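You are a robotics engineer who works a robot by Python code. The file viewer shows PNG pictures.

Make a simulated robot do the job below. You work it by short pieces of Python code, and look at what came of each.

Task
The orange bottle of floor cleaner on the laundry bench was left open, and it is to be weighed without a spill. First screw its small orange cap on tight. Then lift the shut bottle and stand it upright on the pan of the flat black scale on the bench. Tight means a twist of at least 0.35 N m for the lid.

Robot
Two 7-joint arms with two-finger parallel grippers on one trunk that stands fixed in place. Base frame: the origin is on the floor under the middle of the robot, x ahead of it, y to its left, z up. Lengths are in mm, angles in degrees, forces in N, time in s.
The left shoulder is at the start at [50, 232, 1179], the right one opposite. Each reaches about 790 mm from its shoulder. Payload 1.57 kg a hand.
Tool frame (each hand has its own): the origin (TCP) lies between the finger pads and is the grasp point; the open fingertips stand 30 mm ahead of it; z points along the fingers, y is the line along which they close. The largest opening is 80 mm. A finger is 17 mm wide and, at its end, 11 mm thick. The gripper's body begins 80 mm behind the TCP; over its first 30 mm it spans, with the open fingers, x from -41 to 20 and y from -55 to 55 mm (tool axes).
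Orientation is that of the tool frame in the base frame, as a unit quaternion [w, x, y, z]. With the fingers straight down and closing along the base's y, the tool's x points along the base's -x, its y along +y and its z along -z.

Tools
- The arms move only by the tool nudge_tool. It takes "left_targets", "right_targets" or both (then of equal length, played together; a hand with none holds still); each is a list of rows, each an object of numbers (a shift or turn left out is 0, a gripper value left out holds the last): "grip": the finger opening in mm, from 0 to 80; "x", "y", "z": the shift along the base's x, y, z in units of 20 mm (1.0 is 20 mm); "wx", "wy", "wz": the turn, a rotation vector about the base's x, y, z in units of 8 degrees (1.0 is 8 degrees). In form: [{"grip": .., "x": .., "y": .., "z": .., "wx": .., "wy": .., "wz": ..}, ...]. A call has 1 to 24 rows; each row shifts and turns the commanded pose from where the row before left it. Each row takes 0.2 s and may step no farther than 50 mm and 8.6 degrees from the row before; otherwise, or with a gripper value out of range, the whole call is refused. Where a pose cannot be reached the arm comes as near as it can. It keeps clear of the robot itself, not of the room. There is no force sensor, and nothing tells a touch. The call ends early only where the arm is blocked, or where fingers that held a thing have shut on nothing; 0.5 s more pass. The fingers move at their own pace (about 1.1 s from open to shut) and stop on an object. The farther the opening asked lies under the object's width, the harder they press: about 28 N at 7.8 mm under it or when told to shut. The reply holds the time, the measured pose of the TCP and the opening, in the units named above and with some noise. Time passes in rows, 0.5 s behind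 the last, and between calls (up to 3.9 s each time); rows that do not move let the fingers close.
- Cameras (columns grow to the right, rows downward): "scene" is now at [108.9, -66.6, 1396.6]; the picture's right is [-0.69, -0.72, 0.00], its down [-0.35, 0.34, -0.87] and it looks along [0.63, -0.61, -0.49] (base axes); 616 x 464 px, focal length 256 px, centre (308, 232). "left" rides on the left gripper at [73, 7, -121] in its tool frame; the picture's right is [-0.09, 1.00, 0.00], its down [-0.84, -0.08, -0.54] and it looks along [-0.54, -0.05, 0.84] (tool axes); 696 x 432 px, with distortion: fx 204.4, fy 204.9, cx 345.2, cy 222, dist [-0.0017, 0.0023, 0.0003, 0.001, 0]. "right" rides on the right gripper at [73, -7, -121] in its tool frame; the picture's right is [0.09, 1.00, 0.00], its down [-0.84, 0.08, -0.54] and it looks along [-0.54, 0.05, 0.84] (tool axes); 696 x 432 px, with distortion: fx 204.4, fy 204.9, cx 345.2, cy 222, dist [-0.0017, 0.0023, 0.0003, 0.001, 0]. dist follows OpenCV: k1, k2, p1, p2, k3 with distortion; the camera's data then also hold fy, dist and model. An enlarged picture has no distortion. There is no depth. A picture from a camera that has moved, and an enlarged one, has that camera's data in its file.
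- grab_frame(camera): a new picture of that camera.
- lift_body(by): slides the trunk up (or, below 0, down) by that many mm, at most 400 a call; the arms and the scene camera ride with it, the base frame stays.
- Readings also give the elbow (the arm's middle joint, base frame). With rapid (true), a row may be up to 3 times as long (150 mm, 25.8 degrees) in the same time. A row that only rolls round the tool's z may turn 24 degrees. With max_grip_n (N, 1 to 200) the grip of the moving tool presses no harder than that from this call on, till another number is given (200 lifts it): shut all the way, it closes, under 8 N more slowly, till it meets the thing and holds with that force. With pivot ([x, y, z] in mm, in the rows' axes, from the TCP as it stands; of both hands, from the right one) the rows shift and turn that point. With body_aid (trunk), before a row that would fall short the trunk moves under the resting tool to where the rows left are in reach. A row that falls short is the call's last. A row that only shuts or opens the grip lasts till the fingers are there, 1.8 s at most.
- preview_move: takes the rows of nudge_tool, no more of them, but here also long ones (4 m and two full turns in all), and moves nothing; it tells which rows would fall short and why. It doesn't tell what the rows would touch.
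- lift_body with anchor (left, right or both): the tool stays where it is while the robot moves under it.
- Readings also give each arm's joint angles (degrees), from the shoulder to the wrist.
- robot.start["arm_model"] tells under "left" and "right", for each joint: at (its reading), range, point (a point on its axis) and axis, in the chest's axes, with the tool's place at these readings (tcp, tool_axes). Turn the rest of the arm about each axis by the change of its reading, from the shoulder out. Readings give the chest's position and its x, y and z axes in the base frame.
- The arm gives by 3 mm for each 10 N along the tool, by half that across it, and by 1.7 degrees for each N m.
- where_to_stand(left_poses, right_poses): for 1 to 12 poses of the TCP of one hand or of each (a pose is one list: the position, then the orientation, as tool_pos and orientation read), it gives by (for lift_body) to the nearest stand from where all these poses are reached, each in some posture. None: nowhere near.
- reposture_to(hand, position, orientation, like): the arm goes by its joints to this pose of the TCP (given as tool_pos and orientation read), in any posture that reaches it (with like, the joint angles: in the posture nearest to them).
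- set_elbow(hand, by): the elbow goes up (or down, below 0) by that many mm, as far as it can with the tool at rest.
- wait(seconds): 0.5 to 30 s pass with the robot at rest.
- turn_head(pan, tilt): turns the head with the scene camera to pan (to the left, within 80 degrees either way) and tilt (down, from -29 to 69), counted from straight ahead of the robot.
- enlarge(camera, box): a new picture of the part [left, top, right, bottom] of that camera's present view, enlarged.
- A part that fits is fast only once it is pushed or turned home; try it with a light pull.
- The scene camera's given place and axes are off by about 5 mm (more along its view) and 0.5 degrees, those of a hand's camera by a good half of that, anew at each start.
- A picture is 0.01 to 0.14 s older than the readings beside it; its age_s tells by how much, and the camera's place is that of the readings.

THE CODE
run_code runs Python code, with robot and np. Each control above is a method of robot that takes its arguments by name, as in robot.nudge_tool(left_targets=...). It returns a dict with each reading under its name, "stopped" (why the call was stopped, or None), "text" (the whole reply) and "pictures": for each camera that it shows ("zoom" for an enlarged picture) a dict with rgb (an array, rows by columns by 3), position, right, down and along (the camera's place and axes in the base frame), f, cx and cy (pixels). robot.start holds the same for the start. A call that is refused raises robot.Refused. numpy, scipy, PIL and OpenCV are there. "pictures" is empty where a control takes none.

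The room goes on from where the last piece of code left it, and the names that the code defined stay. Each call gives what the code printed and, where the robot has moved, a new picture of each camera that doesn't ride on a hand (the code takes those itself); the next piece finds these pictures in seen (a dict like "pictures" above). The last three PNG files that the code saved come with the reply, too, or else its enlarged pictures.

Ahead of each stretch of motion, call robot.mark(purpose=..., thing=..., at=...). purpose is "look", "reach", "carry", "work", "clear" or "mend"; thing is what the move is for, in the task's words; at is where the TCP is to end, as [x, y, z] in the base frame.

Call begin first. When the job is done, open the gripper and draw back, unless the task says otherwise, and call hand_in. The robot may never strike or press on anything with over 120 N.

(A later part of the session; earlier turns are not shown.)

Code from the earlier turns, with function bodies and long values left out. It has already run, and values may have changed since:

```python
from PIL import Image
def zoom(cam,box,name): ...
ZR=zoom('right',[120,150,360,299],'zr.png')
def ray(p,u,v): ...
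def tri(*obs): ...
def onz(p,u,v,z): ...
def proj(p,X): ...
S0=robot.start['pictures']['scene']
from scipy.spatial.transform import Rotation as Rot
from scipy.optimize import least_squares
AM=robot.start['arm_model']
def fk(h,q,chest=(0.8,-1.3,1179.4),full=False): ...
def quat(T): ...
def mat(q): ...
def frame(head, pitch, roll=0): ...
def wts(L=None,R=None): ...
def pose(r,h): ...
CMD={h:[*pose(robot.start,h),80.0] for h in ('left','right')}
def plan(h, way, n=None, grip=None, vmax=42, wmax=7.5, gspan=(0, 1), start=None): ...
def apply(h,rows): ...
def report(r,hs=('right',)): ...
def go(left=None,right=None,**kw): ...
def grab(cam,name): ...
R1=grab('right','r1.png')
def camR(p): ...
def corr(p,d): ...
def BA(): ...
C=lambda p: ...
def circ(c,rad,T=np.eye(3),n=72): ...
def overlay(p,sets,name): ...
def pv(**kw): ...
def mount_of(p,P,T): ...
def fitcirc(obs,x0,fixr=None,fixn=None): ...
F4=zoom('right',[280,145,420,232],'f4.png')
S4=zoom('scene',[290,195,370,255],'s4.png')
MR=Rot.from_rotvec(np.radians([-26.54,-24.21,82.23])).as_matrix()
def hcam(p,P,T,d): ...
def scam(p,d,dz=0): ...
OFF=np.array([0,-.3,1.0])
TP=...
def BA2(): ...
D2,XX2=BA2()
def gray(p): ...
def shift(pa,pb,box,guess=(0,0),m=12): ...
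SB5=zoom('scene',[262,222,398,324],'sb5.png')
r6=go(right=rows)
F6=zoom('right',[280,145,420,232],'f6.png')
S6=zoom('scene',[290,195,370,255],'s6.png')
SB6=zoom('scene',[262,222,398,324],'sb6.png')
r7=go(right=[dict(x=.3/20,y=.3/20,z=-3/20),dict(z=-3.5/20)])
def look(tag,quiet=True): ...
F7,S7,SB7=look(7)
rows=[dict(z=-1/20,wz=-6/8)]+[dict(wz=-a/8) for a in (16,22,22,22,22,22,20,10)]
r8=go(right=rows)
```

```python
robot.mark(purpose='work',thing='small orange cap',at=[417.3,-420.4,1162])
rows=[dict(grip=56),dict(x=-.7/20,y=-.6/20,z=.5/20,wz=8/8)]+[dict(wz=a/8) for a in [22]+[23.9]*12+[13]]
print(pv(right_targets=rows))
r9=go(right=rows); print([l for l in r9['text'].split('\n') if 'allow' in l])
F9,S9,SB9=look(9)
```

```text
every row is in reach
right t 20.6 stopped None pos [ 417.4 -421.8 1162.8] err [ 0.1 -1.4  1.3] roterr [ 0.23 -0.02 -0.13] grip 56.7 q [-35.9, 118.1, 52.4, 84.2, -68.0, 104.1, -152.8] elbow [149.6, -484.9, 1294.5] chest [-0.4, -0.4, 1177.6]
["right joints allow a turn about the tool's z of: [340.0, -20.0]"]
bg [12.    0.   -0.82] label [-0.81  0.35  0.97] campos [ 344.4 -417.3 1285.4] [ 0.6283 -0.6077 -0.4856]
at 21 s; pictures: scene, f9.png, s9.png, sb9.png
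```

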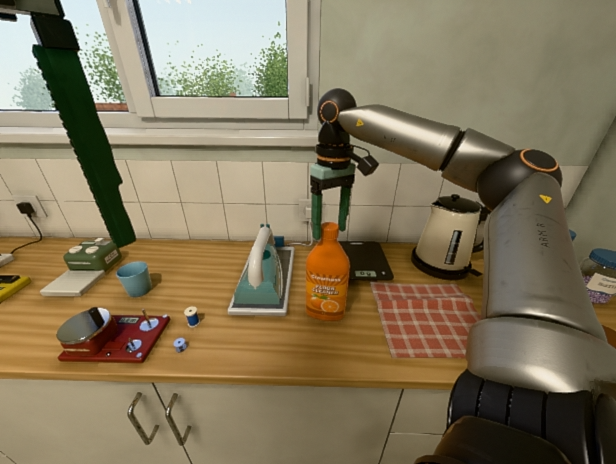

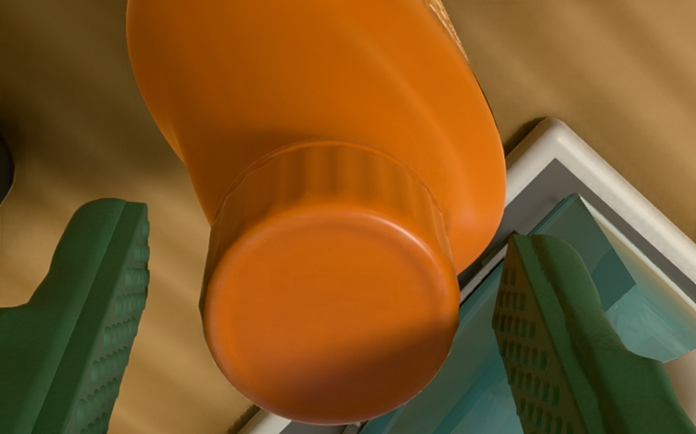

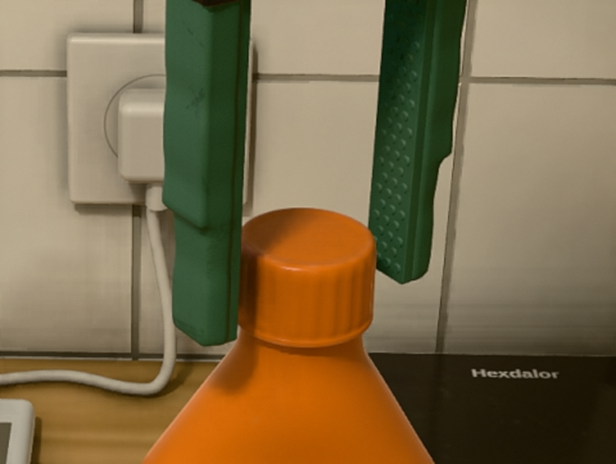

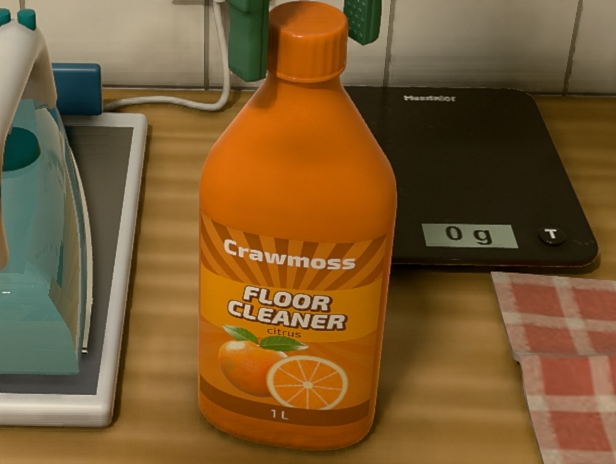

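```python
robot.mark(purpose='work',thing='small orange cap',at=[417.3,-420.2,1158])
rows=[dict(grip=0),dict(y=.2/20,z=-2.5/20,wz=-4/8),dict(z=-2.5/20,wz=-8/8)]+[dict(wz=-a/8) for a in (16,20,20,20,18,16,12,6)]
r10=go(right=rows); print(fk('right',r10['right_joint angles'])[0].round(1),[l for l in r10['text'].split('\n') if 'allow' in l])
F10,S10,SB10=look(10)
def yawerr(F):
    T=camR(F)@MR.T; return np.degrees(Rot.from_matrix(T@CMD['right'][1].T).as_rotvec()).round(2)
print('cam rot err',yawerr(F10))
```

```text
right t 23.6 stopped None pos [ 417.8 -419.7 1161.9] err [0.5 0.5 5.4] roterr [-0.08 -0.14  0.47] grip 38.8 q [-28.3, 121.9, 39.4, 84.6, -62.9, 98.7, -15.3] elbow [140.2, -473.9, 1315.7] chest [-0.4, 0.2, 1179.6]
[ 419.1 -422.6 1160.8] ["right joints allow a turn about the tool's z of: [200.0, -160.0]"]
bg [-0.2   1.95  1.  ] label [-9.   12.   -0.17] campos [ 478.7 -379.  1284.1] [ 0.6285 -0.6081 -0.485 ]
cam rot err [-0.12 -0.11  0.38]
at 24 s; pictures: scene, f10.png, s10.png, sb10.png
```

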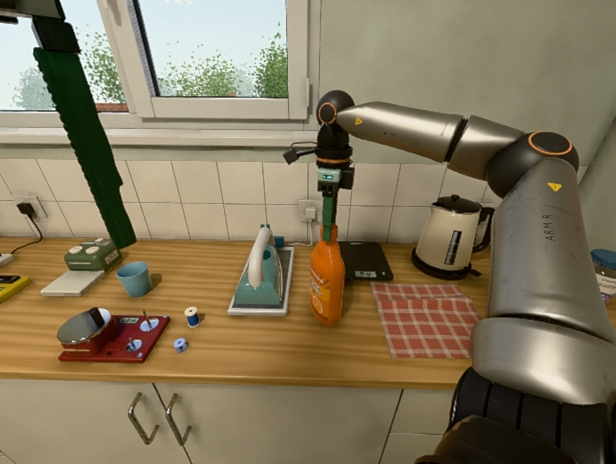

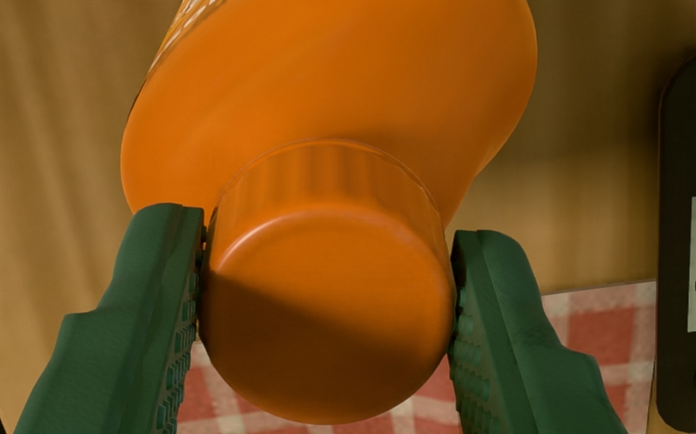

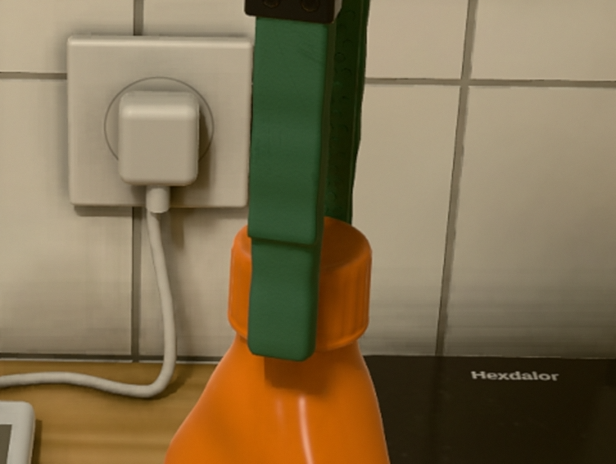

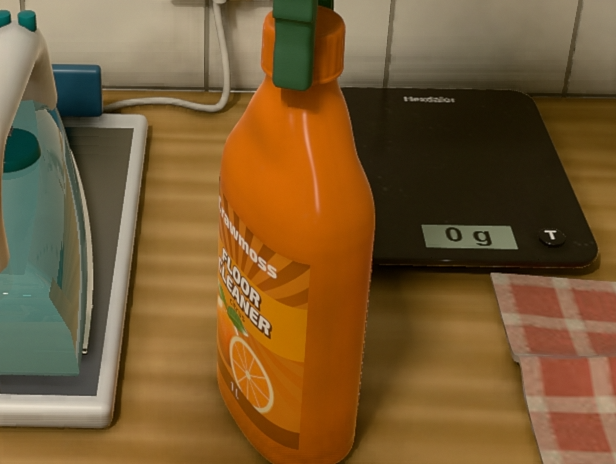

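```python
q=scam(SB10,D2['s']); c=np.array([417.5,-420.5])
hd=lambda v:np.degrees(np.arctan2(v[1],v[0]))
for n,(u,v) in (('1L',(235,389)),('orange',(251,374))):
    X=onz(q,u,v,XX2[n][2]); print(n,X,hd(X[:2]-c),np.linalg.norm(X[:2]-c),'before',hd(XX2[n][:2]-XX2['neck'][:2]),np.linalg.norm(XX2[n][:2]-XX2['neck'][:2]))
q=scam(S0,D2['s']); e=[onz(q,u,v,900) for u,v in [(100,374),(200,377),(330,380),(440,383)]]; print('edge',e)
q=hcam(R1,*TP[1],D2['r']); print('edge',[onz(q,u,v,895) for u,v in [(331,0),(385,92),(448,190)]])
for B in ((380,-330),(385,-340),(390,-350),(375,-345),(365,-350)):
    print(B,[(h,p,wts(L=[([B[0],B[1],1035],frame(h,p,180))]),wts(L=[([B[0],B[1],1035],frame(h,p,0))])) for h in (-60,-68,-76) for p in (5,15)])
def ik(h,P,T,q0,chest=(0.8,-1.3,1179.4)):
    rg=np.array(AM[h]['range'])
    def res(q):
        p,t=fk(h,q,chest); return np.r_[p-P,200*Rot.from_matrix(t@T.T).as_rotvec(),.01*(q-q0)]
    s=least_squares(res,np.clip(q0,rg[:,0]+1,rg[:,1]-1),bounds=(rg[:,0],rg[:,1])); return s.x.round(1),np.abs(s.fun[:6]).max().round(2)
for roll in (0,180):
    for q7 in (-100,0,100): print(roll,ik('left',np.array([380,-330,1035.]),frame(-66,12,roll),np.array([100,-10,-86,50,-38,40,q7])))
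```

```text
1L [ 428.5 -390.5  928.8] 69.86369657175187 31.953090617340916 before 124.24061003887381 31.577236561796887
orange [ 413.8 -387.1  952.8] 96.3213630316639 33.60431519909309 before 149.21689894909787 34.122634196510106
edge [array([616.2,  28.5, 900. ]), array([ 472.4, -114. ,  900. ]), array([ 289.5, -297.5,  900. ]), array([ 136.1, -450.3,  900. ])]
edge [array([ 277.1, -308.9,  895. ]), array([ 332.5, -255. ,  895. ]), array([ 423.2, -160. ,  895. ])]
(380, -330) [(-60, 5, 0.0, 0.0), (-60, 15, 0.0, 0.0), (-68, 5, 0.0, 0.0), (-68, 15, 0.0, 0.0), (-76, 5, -100.0, -100.0), (-76, 15, 0.0, 0.0)]
(385, -340) [(-60, 5, -100.0, -100.0), (-60, 15, 0.0, 0.0), (-68, 5, -100.0, -100.0), (-68, 15, -100.0, -100.0), (-76, 5, -100.0, -100.0), (-76, 15, -100.0, -100.0)]
(390, -350) [(-60, 5, -100.0, -100.0), (-60, 15, -100.0, -100.0), (-68, 5, -100.0, -100.0), (-68, 15, -100.0, -100.0), (-76, 5, -100.0, -100.0), (-76, 15, -100.0, -100.0)]
(375, -345) [(-60, 5, -100.0, -100.0), (-60, 15, 0.0, 0.0), (-68, 5, -100.0, -100.0), (-68, 15, -100.0, -100.0), (-76, 5, -100.0, -100.0), (-76, 15, -100.0, -100.0)]
(365, -350) [(-60, 5, -100.0, -100.0), (-60, 15, 0.0, 0.0), (-68, 5, -100.0, -100.0), (-68, 15, 0.0, 0.0), (-76, 5, -100.0, -100.0), (-76, 15, -100.0, -100.0)]
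0 (array([  35.7,  -21.2,  -61.2,   83.5, -164. ,   39.2, -172. ]), np.float64(3.9))
0 (array([ 55.5, -14.6, -79.3,  83.8,   8.7, -35.3,  44.6]), np.float64(0.0))
0 (array([  86.9,  -16.2, -106.8,   83.8,   -3.9,  -33.9,  101.2]), np.float64(0.0))
180 (array([  80.9,  -14.8, -101.6,   83.8,   -1.3,  -33.6,  -89.9]), np.float64(0.0))
180 (array([ 103.1,  -23. , -120.7,   83.8,   -9.8,  -36. ,  -48.7]), np.float64(0.01))
180 (array([ 103.1,  -23. , -120.7,   83.8,   -9.8,  -36. ,  -48.7]), np.float64(0.01))
at 24 s; pictures: scene
```

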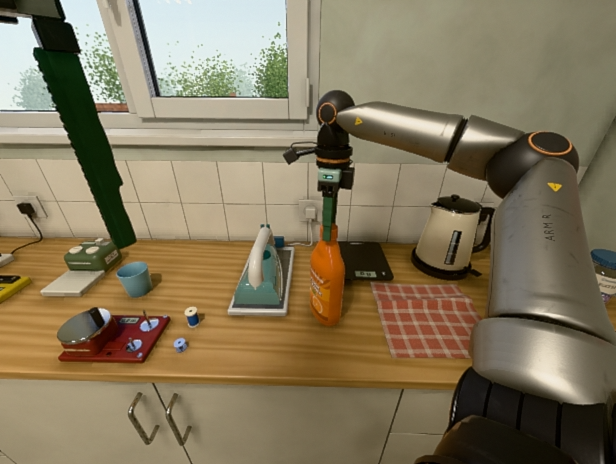

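```python
B=np.array([385,-340.]); HL=-62; PLt=12
TLg=frame(HL,PLt,180); aL=TLg[:,2]
PLg=np.r_[B,1035]-10*aL; PLp=PLg-100*aL
print(PLg,PLp)
q0=np.array(r10['left_joint angles'])
qe,err=ik('left',PLp,TLg,np.array([80,0,-100,105,-1,-40,-90.])); print(qe,err)
def rows_from(h,poses,grip=None):
    P,T=CMD[h][0],CMD[h][1]; rows=[]
    for p,t in poses:
        rows.append(dict(zip(('x','y','z','wx','wy','wz'),[float(a) for a in np.r_[(p-P)/20,np.degrees(Rot.from_matrix(t@T.T).as_rotvec())/8]]))); P,T=p,t
        if grip is not None: rows[-1]['grip']=grip
    return rows
def ease(m):
    w=np.array([min(1,(i+1)/3,(m-i)/3) for i in range(m)]); return np.cumsum(w)/w.sum()
def rowmax(rows): return max(20*np.linalg.norm([r.get(k,0) for k in 'xyz']) for r in rows),max(8*np.linalg.norm([r.get(k,0) for k in ('wx','wy','wz')]) for r in rows)
rowsL=plan('left',[(PLp,TLg)]); print(len(rowsL),rowmax(rowsL)); print(pv(left_targets=rowsL))
for s in np.linspace(0,1,6):
    P,T,pts=fk('left',q0+(qe-q0)*s,full=True); print(P.round(),T[:,2].round(2),pts[3].round(),pts[5].round())
```

```text
[ 380.40787517 -331.3634693  1037.07911691] [ 334.4866269  -244.99816235 1057.87028599]
[  81.9   -2.  -100.   112.    -0.6  -52.9  -91.7] 0.0
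20 (np.float64(20.543465748659354), np.float64(7.3700232603456595))
every row is in reach
[ 285.  -21. 1348.] [ 0. -0. -1.] [ 215.  222. 1424.] [ 284.  -21. 1558.]
[ 290. -135. 1271.] [-0.23 -0.41 -0.88] [ 266.  217. 1381.] [ 337.  -49. 1456.]
[ 281. -223. 1230.] [-0.36 -0.74 -0.57] [ 306.  213. 1327.] [ 356.  -67. 1348.]
[ 292. -275. 1201.] [-0.24 -0.95 -0.22] [ 332.  209. 1266.] [ 341.  -76. 1247.]
[ 321. -283. 1147.] [ 0.1  -0.99 -0.07] [ 344.  205. 1201.] [ 299.  -75. 1162.]
[ 334. -245. 1058.] [ 0.46 -0.86 -0.21] [ 341.  201. 1135.] [ 238.  -64. 1102.]
at 24 s; pictures: scene
```

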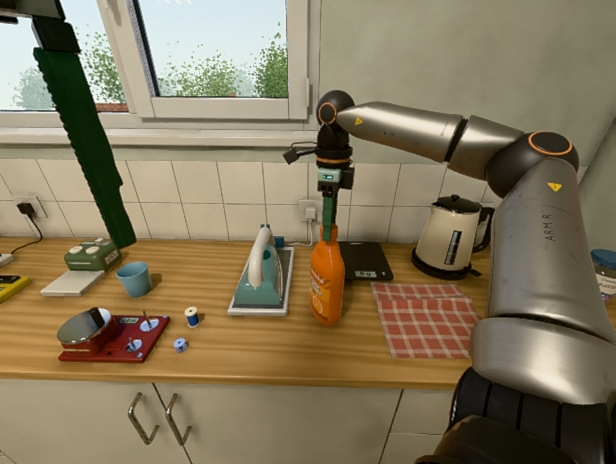

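```python
PR,TR=CMD['right'][0].copy(),CMD['right'][1].copy()
print(PR,hd(-TR[:,0]))
Rz=lambda a:Rot.from_euler('z',a,degrees=True).as_matrix()
zs=1161.8
poses=[(np.r_[PR[:2],(PR[2]+zs)/2],TR),(np.r_[PR[:2],zs],TR)]+[(np.r_[PR[:2]+(B-PR[:2])*s,zs],Rz(-42*s)@TR) for s in ease(18)]
rowsR=rows_from('right',poses); print(len(rowsR),rowmax(rowsR))
d=(PLg-PLp)/20
print(pv(left_targets=rowsL+[dict(x=d[0],y=d[1],z=d[2]),dict(x=d[0]*.1,y=d[1]*.1,z=d[2]*.1),dict(x=0)],right_targets=rowsR+[dict(x=0),dict(x=0),dict(wz=-10)]))
qq=q0.copy(); P,T=CMD['left'][0].copy(),CMD['left'][1].copy()
for row in rowsL:
    P=P+20*np.array([row[k] for k in 'xyz']); T=Rot.from_rotvec(np.radians(8*np.array([row[k] for k in ('wx','wy','wz')]))).as_matrix()@T
    qq,e=ik('left',P,T,qq); print(P.round(),'wrist',(P-210*T[:,2]).round(),'cam',(P+T@[90,7,-130]).round(),qq,e)
```

```text
[ 417.3 -420.2 1156.5] -150.19999999999996
20 (np.float64(5.40374942169791), np.float64(2.6250000000000058))
every row is in reach
[ 285.  -24. 1341.] wrist [ 288.  -18. 1551.] cam [ 196.  -16. 1473.] [ 145.1    3.2  -86.    66.6  -37.1  112.4 -100.5] 0.0
[ 286.  -32. 1331.] wrist [ 295.  -16. 1540.] cam [ 202.  -24. 1464.] [143.7   4.3 -86.6  69.  -35.8 108.2 -96.3] 0.0
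[ 289.  -45. 1315.] wrist [ 305.  -11. 1521.] cam [ 210.  -33. 1451.] [141.7   6.1 -87.5  72.9 -34.4 101.5 -90.5] 0.0
[ 292.  -57. 1299.] wrist [ 313.   -7. 1501.] cam [ 218.  -43. 1438.] [139.8   8.1 -88.5  77.1 -33.4  94.3 -84.9] 0.0
[ 295.  -70. 1283.] wrist [ 320.   -2. 1480.] cam [ 225.  -51. 1423.] [137.9  10.  -89.7  81.5 -32.9  86.6 -79.6] 0.0
[ 298.  -82. 1267.] wrist [ 324.    3. 1457.] cam [ 233.  -59. 1409.] [136.2  11.8 -91.   86.  -32.8  78.6 -74.5] 0.0
[ 301.  -95. 1250.] wrist [ 327.    7. 1432.] cam [ 240.  -67. 1394.] [134.6  13.5 -92.6  90.6 -33.2  70.  -69.5] 0.0
[ 303. -107. 1234.] wrist [ 327.   10. 1407.] cam [ 246.  -74. 1378.] [133.2  14.8 -94.5  95.2 -33.9  61.1 -64.5] 0.0
[ 306. -120. 1218.] wrist [ 326.   12. 1380.] cam [ 252.  -81. 1362.] [132.2  15.8 -96.9  99.6 -35.   51.7 -59.3] 0.0
[ 309. -132. 1202.] wrist [ 323.   13. 1353.] cam [ 257.  -88. 1345.] [131.7  16.1 -99.9 103.8 -36.3  41.6 -53.9] 0.0
[ 312. -145. 1186.] wrist [ 318.   13. 1325.] cam [ 262.  -94. 1328.] [ 132.1   15.4 -103.9  107.7  -37.5   30.8  -48.3] 0.0
[ 315. -157. 1170.] wrist [ 312.   10. 1296.] cam [ 267. -100. 1310.] [ 133.5   13.5 -108.9  111.1  -37.8   19.   -43. ] 0.0
[ 318. -170. 1154.] wrist [ 304.    6. 1268.] cam [ 270. -107. 1291.] [ 135.9    9.9 -114.7  113.9  -35.8    6.2  -38.7] 0.0
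[ 320. -182. 1138.] wrist [ 295.    0. 1239.] cam [ 273. -114. 1273.] [ 137.8    4.9 -119.7  116.   -31.2   -6.6  -36.4] 0.0
[ 323. -195. 1122.] wrist [ 285.   -8. 1210.] cam [ 275. -121. 1253.] [ 138.    -0.6 -122.9  117.3  -25.2  -18.4  -35.4] 0.0
[ 326. -207. 1106.] wrist [ 274.  -19. 1182.] cam [ 277. -128. 1234.] [ 136.5   -5.9 -124.6  117.6  -19.1  -29.   -35. ] 0.0
[ 329. -220. 1090.] wrist [ 262.  -32. 1154.] cam [ 277. -136. 1214.] [ 133.4  -11.  -125.2  116.8  -13.5  -38.7  -34.6] 0.0
[ 332. -232. 1074.] wrist [ 250.  -46. 1127.] cam [ 278. -144. 1193.] [ 129.2  -15.8 -125.4  114.9   -8.7  -47.5  -34.1] 0.0
[ 334. -241. 1063.] wrist [ 242.  -58. 1110.] cam [ 278. -150. 1180.] [ 126.   -18.9 -125.5  113.1   -6.   -52.8  -33.5] 0.0
[ 334. -245. 1058.] wrist [ 238.  -64. 1102.] cam [ 277. -153. 1173.] [ 124.3  -20.4 -125.6  112.    -4.7  -55.3  -33.2] 0.0
at 24 s; pictures: scene
```

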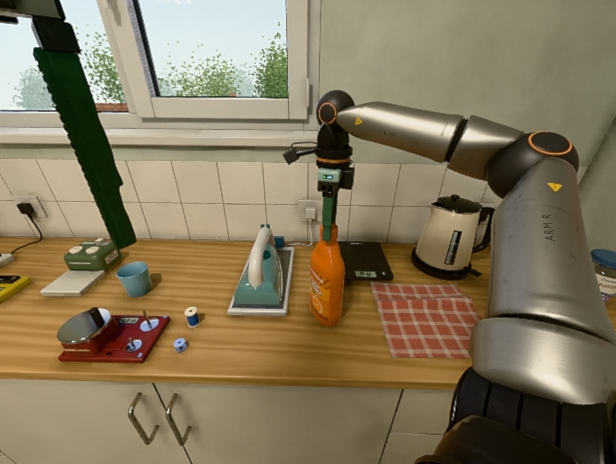

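```python
robot.mark(purpose='reach',thing='orange bottle of floor cleaner',at=[float(a) for a in PLg])
r11=go(left=rowsL,right=rowsR); print([l for l in r11['text'].split('\n') if 'allow' in l])
L11=grab('left','l11.png'); L11['cam']='l'
F11=zoom('right',[250,120,450,245],'f11.png'); F11['cam']='r'
SB11=zoom('scene',[200,215,400,366],'sb11.png'); SB11['cam']='s'
print('cam rot err',yawerr(F11))
```

```text
left t 28.4 stopped None pos [ 334.2 -245.1 1057.5] err [-0.3 -0.1 -0.4] roterr [ 0.16 -0.17 -0.05] grip 80.0 q [119.6, -17.6, -123.3, 111.6, -4.4, -54.5, -40.0] elbow [296.6, 125.9, 1304.6] chest [0.2, 0.3, 1178.5]
right t 28.4 stopped None pos [ 386.1 -342.1 1160.4] err [ 1.1 -2.1 -1.4] roterr [-0.13 -0.1  -0.2 ] grip 38.8 q [-21.0, 125.7, 36.5, 100.4, -55.7, 93.7, 41.6] elbow [131.5, -463.0, 1346.9] chest [0.2, 0.3, 1178.5]
["left joints allow a turn about the tool's z of: [10.0, -190.0]", "right joints allow a turn about the tool's z of: [140.0, -220.0]"]
f11.png (434, 696, 3) {'position': array([ 458.1, -351.8, 1283.4]), 'right': array([-0.123 , -0.9925,  0.0035]), 'down': array([-0.8334,  0.1052,  0.5425]), 'along': array([-0.5388,  0.0637, -0.84  ]), 'f': 710.7, 'cx': 331.9, 'cy': 354.4, 'age_s': 0.023}
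sb11.png (464, 616, 3) {'position': array([ 109.3,  -67.1, 1396.5]), 'right': array([-0.6952, -0.7188,  0.    ]), 'down': array([-0.3495,  0.338 , -0.8738]), 'along': array([ 0.6281, -0.6075, -0.4862]), 'f': 786.1, 'cx': 332.6, 'cy': 52.2, 'age_s': 0.03}
cam rot err [-0.2   0.07 -0.12]
at 28 s; pictures: scene, l11.png, f11.png, sb11.png
```

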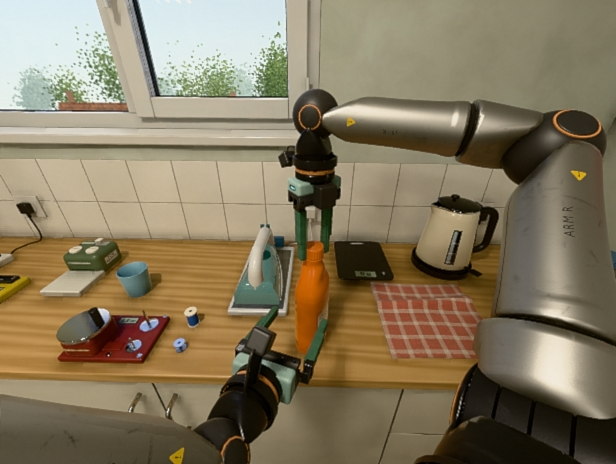

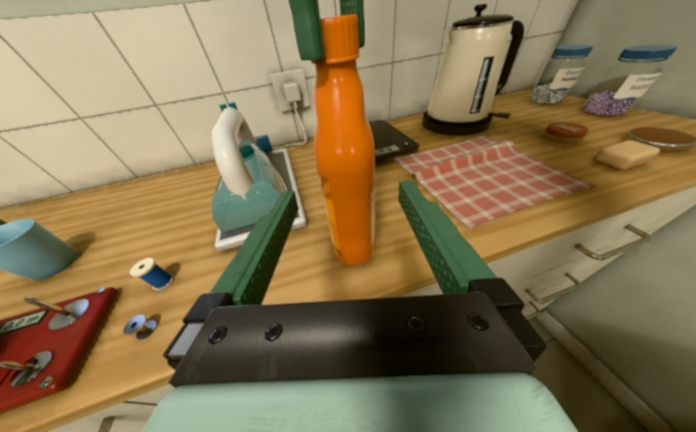

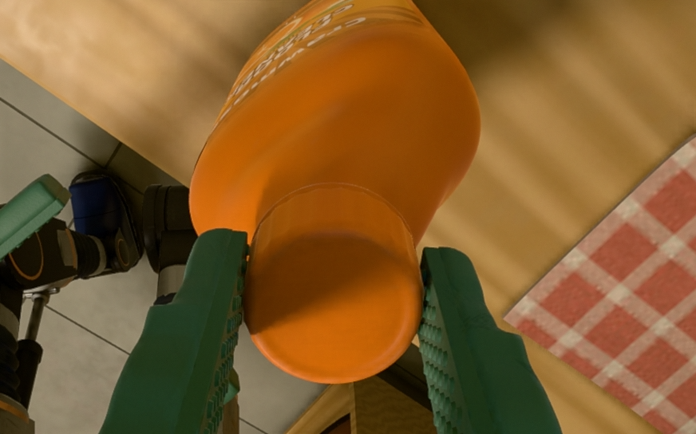

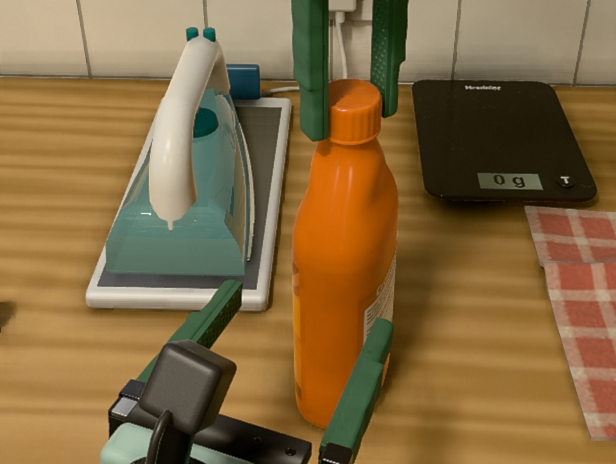

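```python
ZL11=zoom('left',[140,10,556,268],'zl11.png'); ZL11['cam']='l'
def sup(c,z,head,a=49,b=31.5,e=2.6,n=60):
    t=np.linspace(0,2*np.pi,n,endpoint=False); x=a*np.sign(np.cos(t))*abs(np.cos(t))**(2/e); y=b*np.sign(np.sin(t))*abs(np.sin(t))**(2/e)
    return (Rz(head)@np.array([x,y,0*x])).T+[c[0],c[1],z]
C=lambda p:scam(p,D2['s']) if p['cam']=='s' else corr(p,D2['l']) if p['cam']=='l' else corr(p,np.array([.8,-1.3,.4,0,.1,0]))
P,T=pose(r11,'left'); tips=np.array([P+T@[sx*8.3,sy*41,29.6] for sx in(-1,1) for sy in(-1,1)])
sets=[(sup(B,905,-62),'cyan'),(sup(B,1035,-62),'blue'),(circ([*B,1128],19.3),'yellow'),(tips,'red')]
overlay(ZL11,sets,'o1.png'); overlay(SB11,sets,'o2.png')
Image.open('o1.png').crop((230,0,470,434)).resize((600,1085),Image.LANCZOS).save('o1.png')
```

```text
zl11.png (434, 696, 3) {'position': array([ 279.4, -159.9, 1153.9]), 'right': array([-0.8894, -0.4478, -0.0921]), 'down': array([-0.2599,  0.6609, -0.704 ]), 'along': array([ 0.3761, -0.6022, -0.7042]), 'f': 342.3, 'cx': 344.3, 'cy': 355.6, 'age_s': 0.037}
at 28 s; pictures: zl11.png, o2.png, o1.png
```

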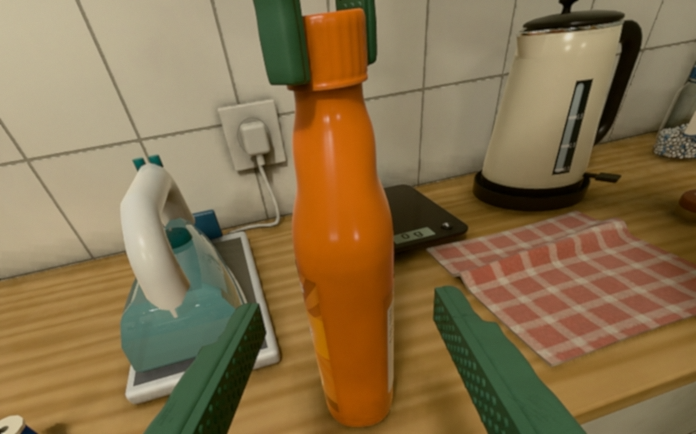

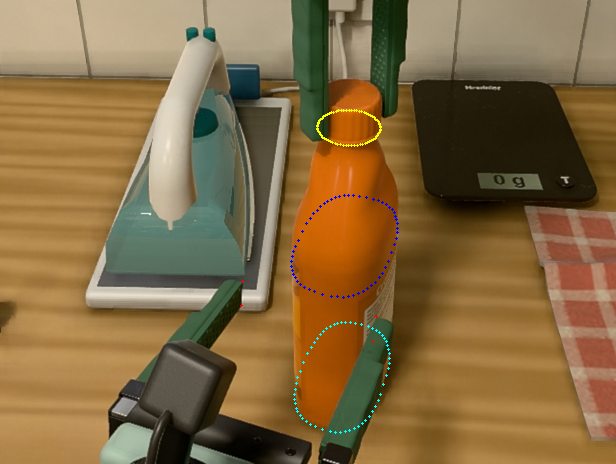

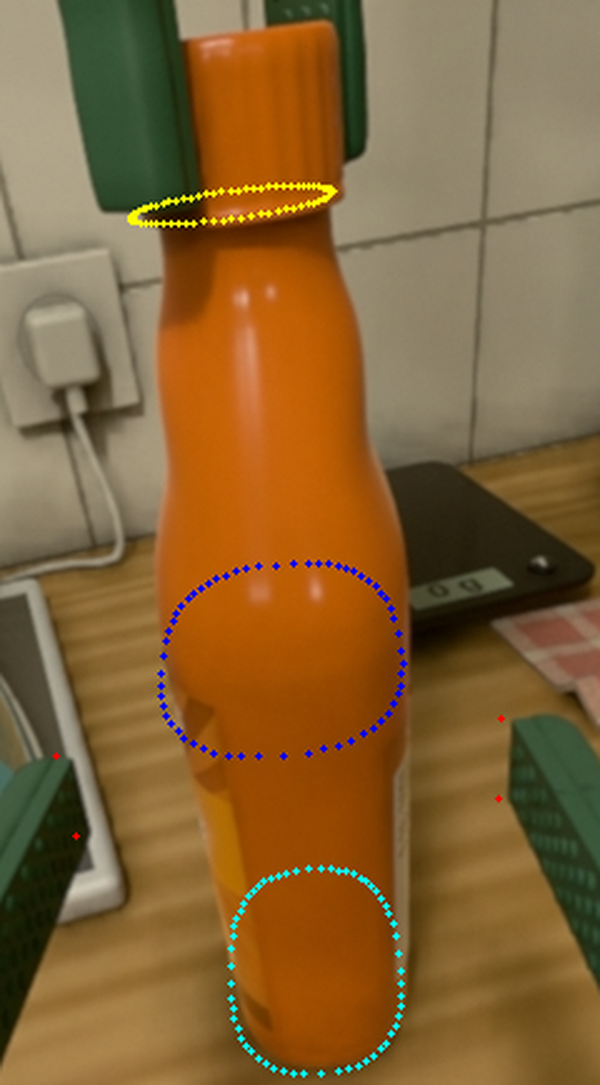

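```python
PLg=np.r_[B,1029]-5*aL+np.array([.6,.3,0])
rowsL=plan('left',[(PLg,TLg)],n=6)+[dict(grip=0)]
t=pv(left_targets=rowsL); print(t)
assert t.startswith('every')
robot.mark(purpose='reach',thing='orange bottle of floor cleaner',at=[float(a) for a in PLg])
r12=go(left=rowsL); report(r12)
F12=zoom('right',[280,145,420,232],'f12.png'); F12['cam']='r'; print('cam rot err',yawerr(F12))
assert 55<r12['left_grip_width']<70 and not r12['stopped']
robot.mark(purpose='work',thing='small orange cap',at=[385,-340,1160])
r13=go(right=[dict(z=-1.5/20,wz=-4/8),dict(wz=-6/8),dict(wz=-6/8),dict(wz=-4/8)]); report(r13,['left'])
F13=zoom('right',[280,145,420,232],'f13.png'); F13['cam']='r'; print('cam rot err',yawerr(F13))
SB13=zoom('scene',[200,215,400,366],'sb13.png'); SB13['cam']='s'
```

```text
every row is in reach
left t 31.0 stopped None pos [ 383.  -335.7 1029.3] err [-0.3 -0.3 -0.7] roterr [ 0.21 -0.09 -0.09] grip 61.3 q [94.8, -22.1, -114.4, 81.5, -3.3, -38.6, -65.0] elbow [312.6, 102.0, 1189.9] chest [-0.8, -0.2, 1177.5]
right t 31.0 stopped None pos [ 386.1 -340.9 1161.6] err [ 1.1 -0.9 -0.2] roterr [ 0.02  0.23 -0.09] grip 38.8 q [-21.1, 125.9, 36.6, 100.1, -55.4, 93.8, 41.5] elbow [132.1, -466.1, 1341.6] chest [-0.8, -0.2, 1177.5]
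f12.png (434, 696, 3) {'position': array([ 460.4, -351.6, 1284.4]), 'right': array([-1.227e-01, -9.924e-01,  5.000e-04]), 'down': array([-0.8327,  0.1032,  0.5441]), 'along': array([-0.54  ,  0.0664, -0.8391]), 'f': 1015.8, 'cx': 324.6, 'cy': 383.4, 'age_s': 0.03}
cam rot err [-0.01  0.15 -0.11]
right t 32.2 stopped None pos [ 385.8 -340.4 1161.4] err [ 0.8 -0.4  1.1] roterr [-0.22  0.06  1.24] grip 38.8 q [-18.9, 127.7, 32.9, 100.3, -53.7, 91.8, 58.9] elbow [122.8, -458.3, 1349.8] chest [-1.0, 0.2, 1177.5]
left t 32.2 stopped None pos [ 383.1 -335.4 1029.2] err [-0.2 -0.  -0.8] roterr [ 0.25 -0.16 -1.  ] grip 61.6 q [94.7, -21.7, -114.4, 81.3, -4.2, -37.2, -64.9] elbow [317.8, 104.7, 1190.5] chest [-1.0, 0.2, 1177.5]
f13.png (434, 696, 3) {'position': array([ 453.7, -372. , 1283.3]), 'right': array([-0.4356, -0.9002,  0.0019]), 'down': array([-0.7551,  0.3665,  0.5435]), 'along': array([-0.4898,  0.2353, -0.8394]), 'f': 1015.8, 'cx': 324.6, 'cy': 383.4, 'age_s': 0.043}
cam rot err [-0.05  0.15  1.12]
sb13.png (464, 616, 3) {'position': array([ 109.1,  -66.6, 1395.3]), 'right': array([-6.952e-01, -7.188e-01,  2.000e-04]), 'down': array([-0.3493,  0.3376, -0.874 ]), 'along': array([ 0.6282, -0.6077, -0.4858]), 'f': 786.1, 'cx': 332.6, 'cy': 52.2, 'age_s': 0.05}
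at 32 s; pictures: scene, f12.png, f13.png, sb13.png
```

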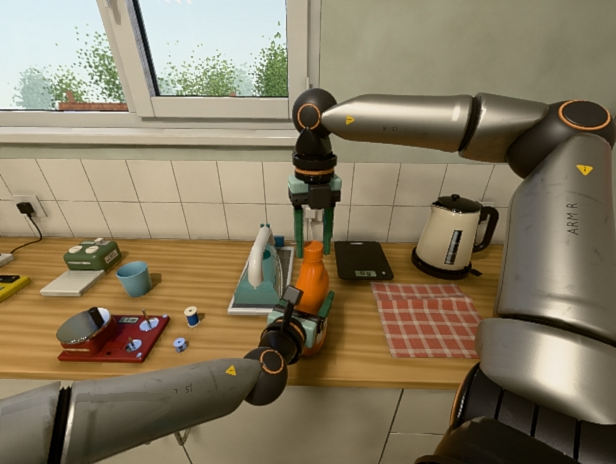

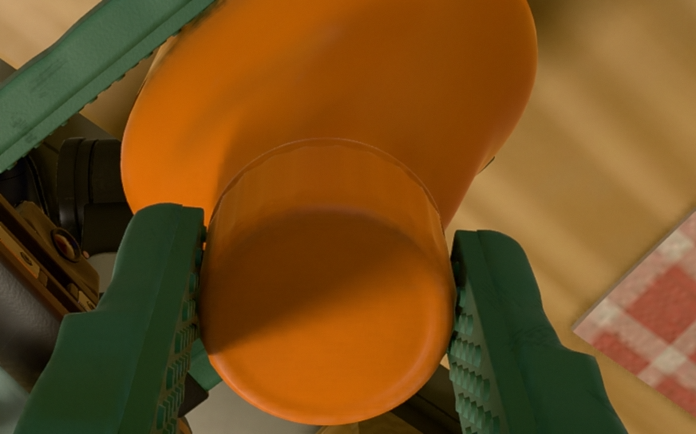

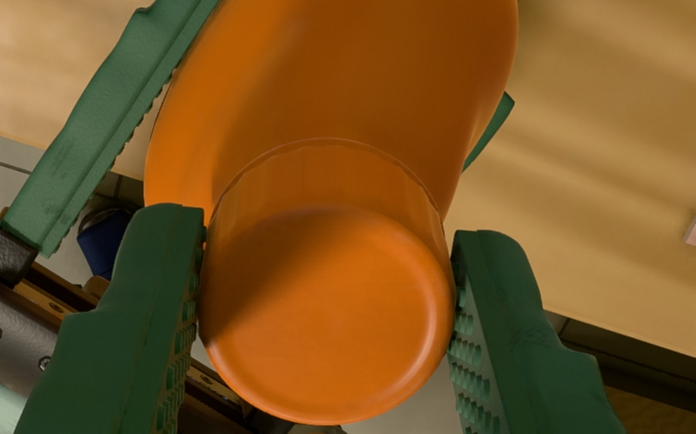

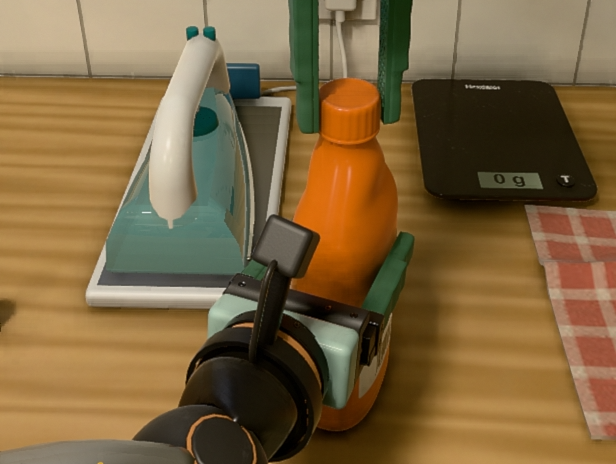

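```python
q=scam(SB11,D2['s'])
print('scale corners',[onz(q,u,v,913) for u,v in [(411,80),(547,81),(603,195),(426,194)]])
print('T',onz(q,565,180,914),'disp',[onz(q,u,v,913) for u,v in [(477,173),(538,174),(543,190),(480,188)]])
q2=hcam(ZR,*TP[0],D2['r']); cs=np.array([onz(q2,u,v,913) for u,v in [(148,58),(332,192),(208,313),(36,204)]]); print(cs,cs.mean(0))
print('T tri',tri((q,565,180),(q2,165,107),(C(ZL11),446,226)),'disp',tri((q,543,190),(q2,204,118),(C(ZL11),436,233)))
print('tool x heading',hd(CMD['right'][1][:,0]))
capc=np.array([385.3,-340.3,1139.5]); GOAL=np.array([497,-683.])
for pitch in (55,50):
    Tg=frame(-36,pitch,180); a=Tg[:,2]; Pg=capc-18.5*a-OFF
    rowsR=plan('right',[(Pg,Tg)],n=8)
    dd=(GOAL-capc[:2])/20
    rowsL=plan('left',[(PLg-105*aL,TLg),([345,-160,1085],TLg)],n=8)
    print(pitch,Pg,pv(right_targets=rowsR+[dict(z=2.5),dict(x=dd[0],y=dd[1]),dict(z=-1.85),dict(x=-a[0]*4,y=-a[1]*4,z=-a[2]*4)],left_targets=rowsL+[dict(x=0)]*4))
```

```text
scale corners [array([ 625.1, -690.8,  913. ]), array([ 510.9, -809.6,  913. ]), array([ 353.8, -663.1,  913. ]), array([ 472.9, -538.7,  913. ])]
T [ 391.3 -655.4  914. ] disp [array([ 459. , -601.6,  913. ]), array([ 415.8, -645.2,  913. ]), array([ 398.2, -627.1,  913. ]), array([ 442.4, -584.5,  913. ])]
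[[ 350.  -656.   913. ]
 [ 465.1 -533.8  913. ]
 [ 629.8 -693.8  913. ]
 [ 503.8 -810.5  913. ]] [ 487.175 -673.525  913.   ]
T tri (array([ 388. , -651.1,  918.4]), [1.2, 1.8, 2.3]) disp (array([ 393.5, -619.6,  921.2]), [1.4, 2.0, 1.8])
tool x heading -32.199999999999946
55 [ 376.71538794 -333.76291425 1153.65431282] every row is in reach
50 [ 375.67951715 -333.01031007 1152.6718222 ] every row is in reach
at 32 s; pictures: scene
```

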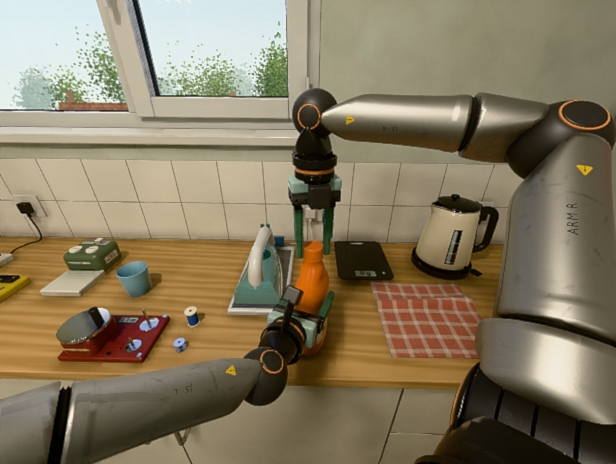

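```python
capc=np.array([385.3,-340.3,1141]); Tg=frame(-35,55,180); aR=Tg[:,2]; Pg=capc-18.5*aR-OFF
rowsL=[dict(grip=80)]+plan('left',[(PLg-105*aL,TLg),([345,-160,1085],TLg)],n=8)
rowsR=[dict(grip=52),dict(x=0),dict(x=0)]+plan('right',[(Pg,Tg)],n=7)
rowsL=[dict(grip=80)]+plan('left',[(PLg-105*aL,TLg),([345,-160,1085],TLg)],n=8)
rowsR=[dict(grip=52)]+plan('right',[(Pg,Tg)],n=8)
t=pv(left_targets=rowsL,right_targets=rowsR); print(t); assert t.startswith('every')
robot.mark(purpose='reach',thing='shut bottle',at=[float(a) for a in Pg])
r14=go(left=rowsL,right=rowsR)
F14=zoom('right',[280,145,420,232],'f14.png'); F14['cam']='r'
S14=zoom('scene',[265,205,365,280],'s14.png'); S14['cam']='s'
P,T=CMD['right'][0]+OFF,CMD['right'][1]
C=lambda p:scam(p,D2['s']) if p['cam']=='s' else corr(p,D2['l']) if p['cam']=='l' else hcam(p,*p['tool'],D2['r'])
F14['tool']=(P.copy(),T.copy())
overlay(F14,[(circ([385.3,-340.3,1127.5],19.3),'cyan'),(circ([385.3,-340.3,1149.5],19.3),'yellow')],'f14.png')
R14=grab('right','r14.png'); R14['cam']='r'; R14['tool']=F14['tool']
```

```text
every row is in reach
left t 35.3 stopped None pos [ 345.2 -161.2 1083.9] err [ 0.2 -1.2 -1.1] roterr [-0.1   0.2  -0.16] grip 80.1 q [103.2, 10.9, -111.5, 127.0, -3.9, -50.2, -70.0] elbow [336.9, 267.9, 1239.5] chest [-0.0, -0.8, 1178.5]
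right t 35.3 stopped None pos [ 376.8 -335.7 1156.2] err [ 0.2 -1.8  1. ] roterr [0.05 0.09 0.1 ] grip 52.6 q [-3.5, 124.6, 27.5, 131.6, -85.1, 79.9, 89.0] elbow [77.6, -465.8, 1353.4] chest [-0.0, -0.8, 1178.5]
f14.png (434, 696, 3) {'position': array([ 373.9, -325.4, 1298. ]), 'right': array([-0.5068, -0.8605,  0.0532]), 'down': array([-0.8621,  0.5056, -0.0361]), 'along': array([ 0.0042, -0.0641, -0.998 ]), 'f': 1015.8, 'cx': 324.6, 'cy': 383.4, 'age_s': 0.049}
s14.png (464, 616, 3) {'position': array([ 108.9,  -66.7, 1396.6]), 'right': array([-6.952e-01, -7.188e-01, -1.000e-04]), 'down': array([-0.3491,  0.3377, -0.8741]), 'along': array([ 0.6283, -0.6077, -0.4858]), 'f': 1575.9, 'cx': 264.9, 'cy': 167.3, 'age_s': 0.022}
at 35 s; pictures: scene, s14.png, f14.png, r14.png
```

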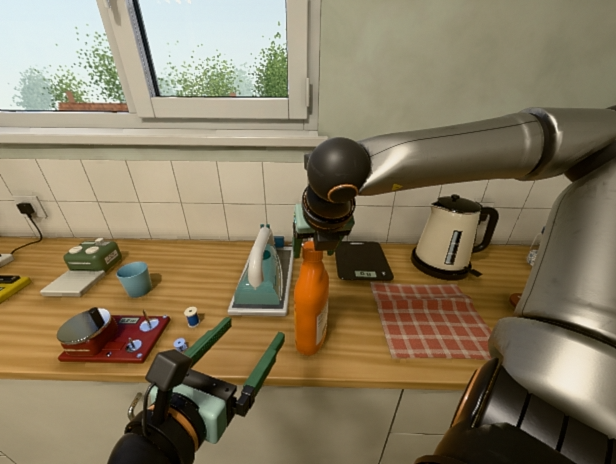

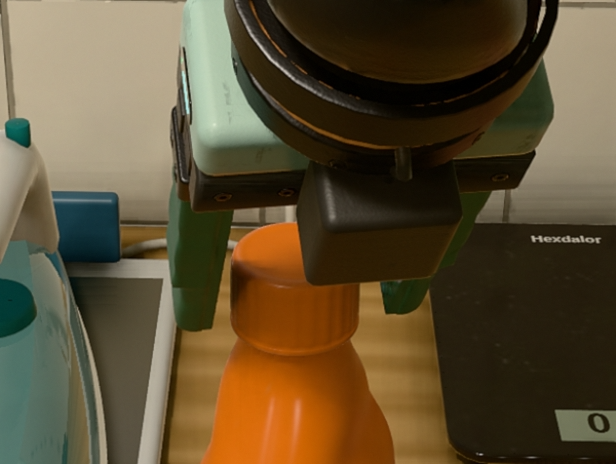

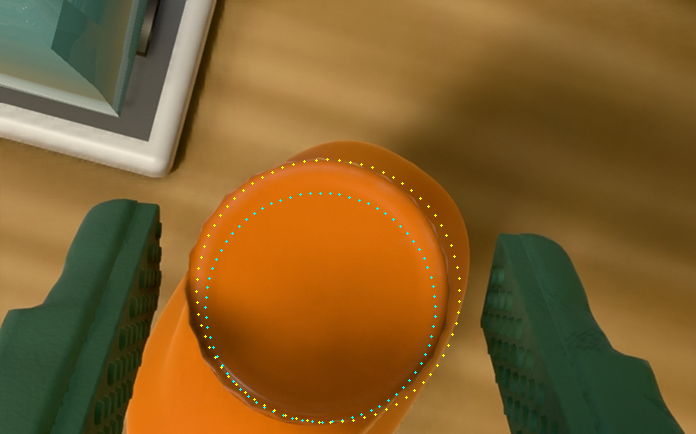

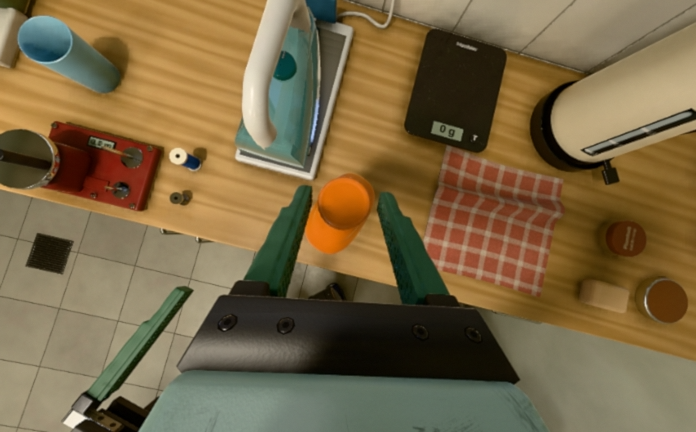

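```python
Z14=zoom('right',[350,18,578,160],'z14.png'); Z14['cam']='r'; Z14['tool']=F14['tool']
S14b=zoom('scene',[320,228,410,296],'s14b.png'); S14b['cam']='s'
```

```text
z14.png (434, 696, 3) {'position': array([ 373.9, -325.4, 1298. ]), 'right': array([-0.5068, -0.8605,  0.0532]), 'down': array([-0.8621,  0.5056, -0.0361]), 'along': array([ 0.0042, -0.0641, -0.998 ]), 'f': 625.4, 'cx': -13.4, 'cy': 622.8, 'age_s': 0.049}
s14b.png (464, 616, 3) {'position': array([ 108.9,  -66.7, 1396.6]), 'right': array([-6.952e-01, -7.188e-01, -1.000e-04]), 'down': array([-0.3491,  0.3377, -0.8741]), 'along': array([ 0.6283, -0.6077, -0.4858]), 'f': 1745.7, 'cx': -80.9, 'cy': 27.3, 'age_s': 0.022}
at 35 s; pictures: z14.png, s14b.png
```

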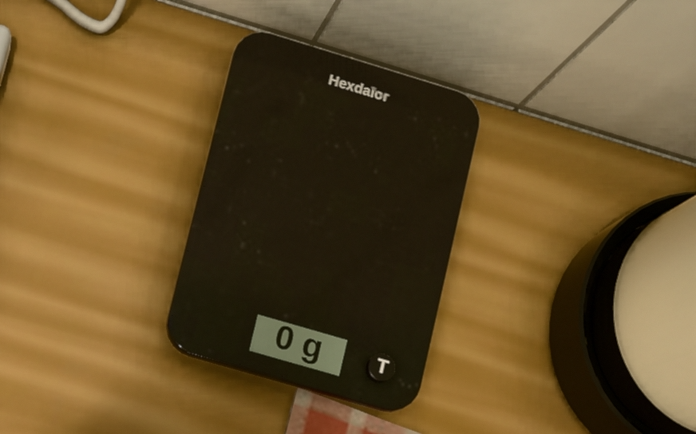

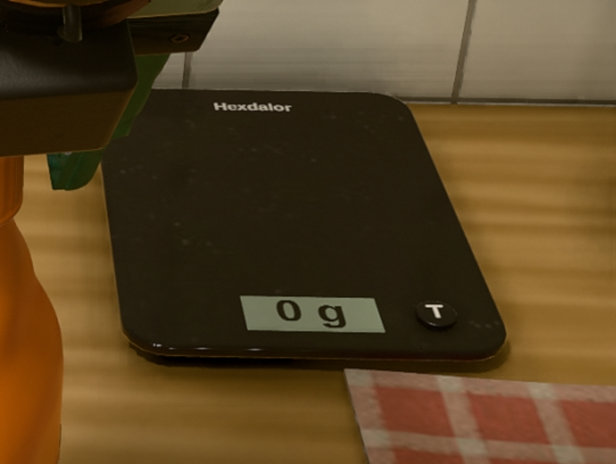

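```python
a,b=C(Z14),C(S14b); c=hcam(ZR,*TP[0],D2['r'])
print('d1',tri((a,338,376),(b,385,333),(c,204,118)))
print('d2',tri((a,250,350),(b,246,330),(c,269,165)))
print('txt',tri((a,359,88),(b,252,106),(c,135,254)))
print('cloth',tri((a,297,389),(b,344,369),(c,238,119)))
cs=np.array([onz(a,u,v,917) for u,v in [(240,26),(483,96),(413,416),(162,349)]]); print(cs,cs.mean(0))
```

```text
d1 (array([ 396.2, -622.2,  917.9]), [0.8, 0.7, 1.5])
d2 (array([ 438.9, -580.6,  917. ]), [0.6, 1.1, 0.8])
txt (array([ 551.1, -734.9,  917.4]), [0.7, 0.8, 1.1])
cloth (array([ 403.3, -605.3,  902.5]), [0.7, 0.6, 1.1])
[[ 622.9 -686.1  917. ]
 [ 506.5 -807.   917. ]
 [ 349.4 -651.7  917. ]
 [ 466.5 -531.2  917. ]] [ 486.325 -669.     917.   ]
at 35 s; pictures: none, as the robot has not moved
```

```python
PG=CMD['right'][0]+np.array([.7,1.2,0]); PE=PG+np.array([105,-335,17])
robot.mark(purpose='carry',thing='shut bottle',at=[float(a) for a in PE])
r15=go(right=[dict(x=.7/20,y=1.2/20,grip=46),dict(grip=0),dict(z=4/20),dict(z=10/20),dict(z=14/20),dict(z=10/20),dict(z=4/20)])
F15=zoom('right',[280,145,420,232],'f15.png'); F15['cam']='r'
SB15=zoom('scene',[200,205,413,366],'sb15.png'); SB15['cam']='s'
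overlay(SB15,[(sup([386,-339],900+42-2+3,-63),'cyan'),(circ([386,-339,1127.5+40],19.3),'yellow')],'sb15.png')
```

```text
right t 37.2 stopped None pos [ 378.1 -335.  1198.7] err [ 0.8 -2.3  1.5] roterr [0.02 0.1  0.21] grip 40.4 q [-1.1, 127.3, 30.9, 125.7, -78.6, 83.0, 83.5] elbow [68.0, -461.9, 1365.6] chest [-0.2, -0.6, 1178.5]
f15.png (434, 696, 3) {'position': array([ 374.5, -322.7, 1341. ]), 'right': array([-0.5064, -0.8607,  0.0528]), 'down': array([-0.8623,  0.5051, -0.0365]), 'along': array([ 0.0047, -0.064 , -0.9979]), 'f': 1015.8, 'cx': 324.6, 'cy': 383.4, 'age_s': 0.042}
sb15.png (464, 616, 3) {'position': array([ 109. ,  -66.7, 1396.6]), 'right': array([-0.6952, -0.7188,  0.    ]), 'down': array([-0.3492,  0.3377, -0.8741]), 'along': array([ 0.6283, -0.6077, -0.4858]), 'f': 737.3, 'cx': 312.3, 'cy': 77.8, 'age_s': 0.048}
at 37 s; pictures: scene, f15.png, sb15.png
```

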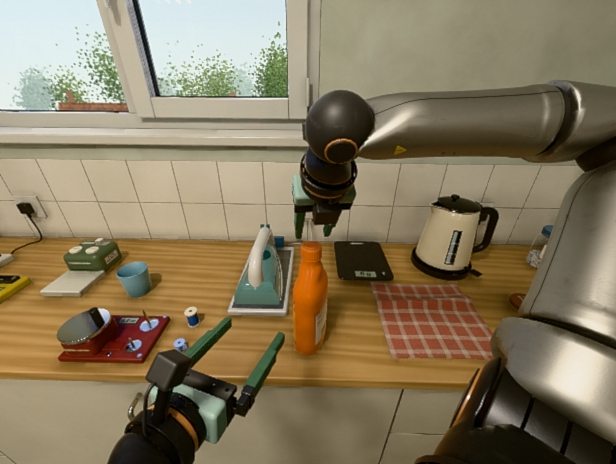

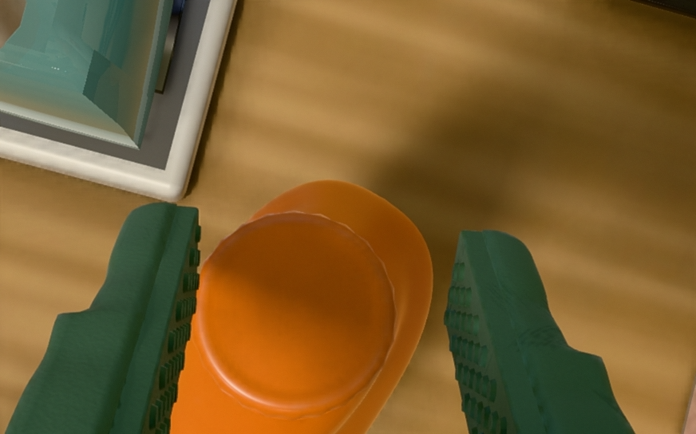

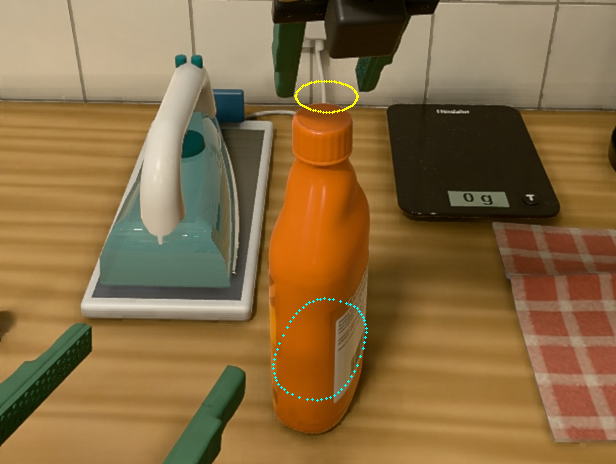

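```python
print(r15['text'])
F16=zoom('right',[280,160,420,247],'f16.png'); F16['cam']='r'; F16['tool']=(CMD['right'][0]+OFF,CMD['right'][1].copy())
S16=zoom('scene',[265,205,365,280],'s16.png'); S16['cam']='s'
SB16=zoom('scene',[200,215,400,366],'sb16.png'); SB16['cam']='s'
overlay(SB16,[(sup(B,905,-62),'cyan'),(circ([*B,1127.5],19.3),'yellow')],'sb16.png')
F15['tool']=F16['tool']; print('cap',onz(C(F15),296,314,1148),'before',onz(C(F14),319,290,1148))
```

```text
clock: 37.2
left_tool_pos: [345.0, -161.1, 1083.9]
left_orientation: [0.326, 0.666, -0.4, 0.538]
left_grip_width: 80.1
left_joint angles: [103.2, 10.9, -111.5, 127.0, -4.0, -50.2, -70.0]
left_elbow: [336.9, 267.9, 1239.5]
right_tool_pos: [378.1, -335.0, 1198.7]
right_orientation: [0.09, 0.91, -0.285, 0.286]
right_grip_width: 40.4
right_joint angles: [-1.1, 127.3, 30.9, 125.7, -78.6, 83.0, 83.5]
right_elbow: [68.0, -461.9, 1365.6]
right joints allow a turn about the tool's z of: [90.0, -250.0]
trunk travel left (down, up): [-348.0, 95.0]
chest position: [-0.2, -0.6, 1178.5]
chest axes: [[1.0, 0.0, 0.0002], [0.0, 1.0, -0.0001], [-0.0002, 0.0001, 1.0]]
head pan, tilt: [-44.0, 29.1]
f16.png (434, 696, 3) {'position': array([ 374.7, -322.7, 1340.5]), 'right': array([-0.5063, -0.8607,  0.0531]), 'down': array([-0.8624,  0.505 , -0.0366]), 'along': array([ 0.0047, -0.0643, -0.9979]), 'f': 1015.8, 'cx': 324.6, 'cy': 308.8, 'age_s': 0.04}
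s16.png (464, 616, 3) {'position': array([ 108.9,  -66.6, 1396.6]), 'right': array([-0.6952, -0.7188,  0.    ]), 'down': array([-0.3491,  0.3377, -0.8741]), 'along': array([ 0.6283, -0.6077, -0.4857]), 'f': 1575.9, 'cx': 264.9, 'cy': 167.3, 'age_s': 0.047}
sb16.png (464, 616, 3) {'position': array([ 108.9,  -66.6, 1396.6]), 'right': array([-0.6952, -0.7188,  0.    ]), 'down': array([-0.3491,  0.3377, -0.8741]), 'along': array([ 0.6283, -0.6077, -0.4857]), 'f': 786.1, 'cx': 332.6, 'cy': 52.2, 'age_s': 0.047}
cap [ 388.8 -336.5 1148. ] before [ 386.3 -339.2 1148. ]
at 38 s; pictures: f16.png, s16.png, sb16.png
```

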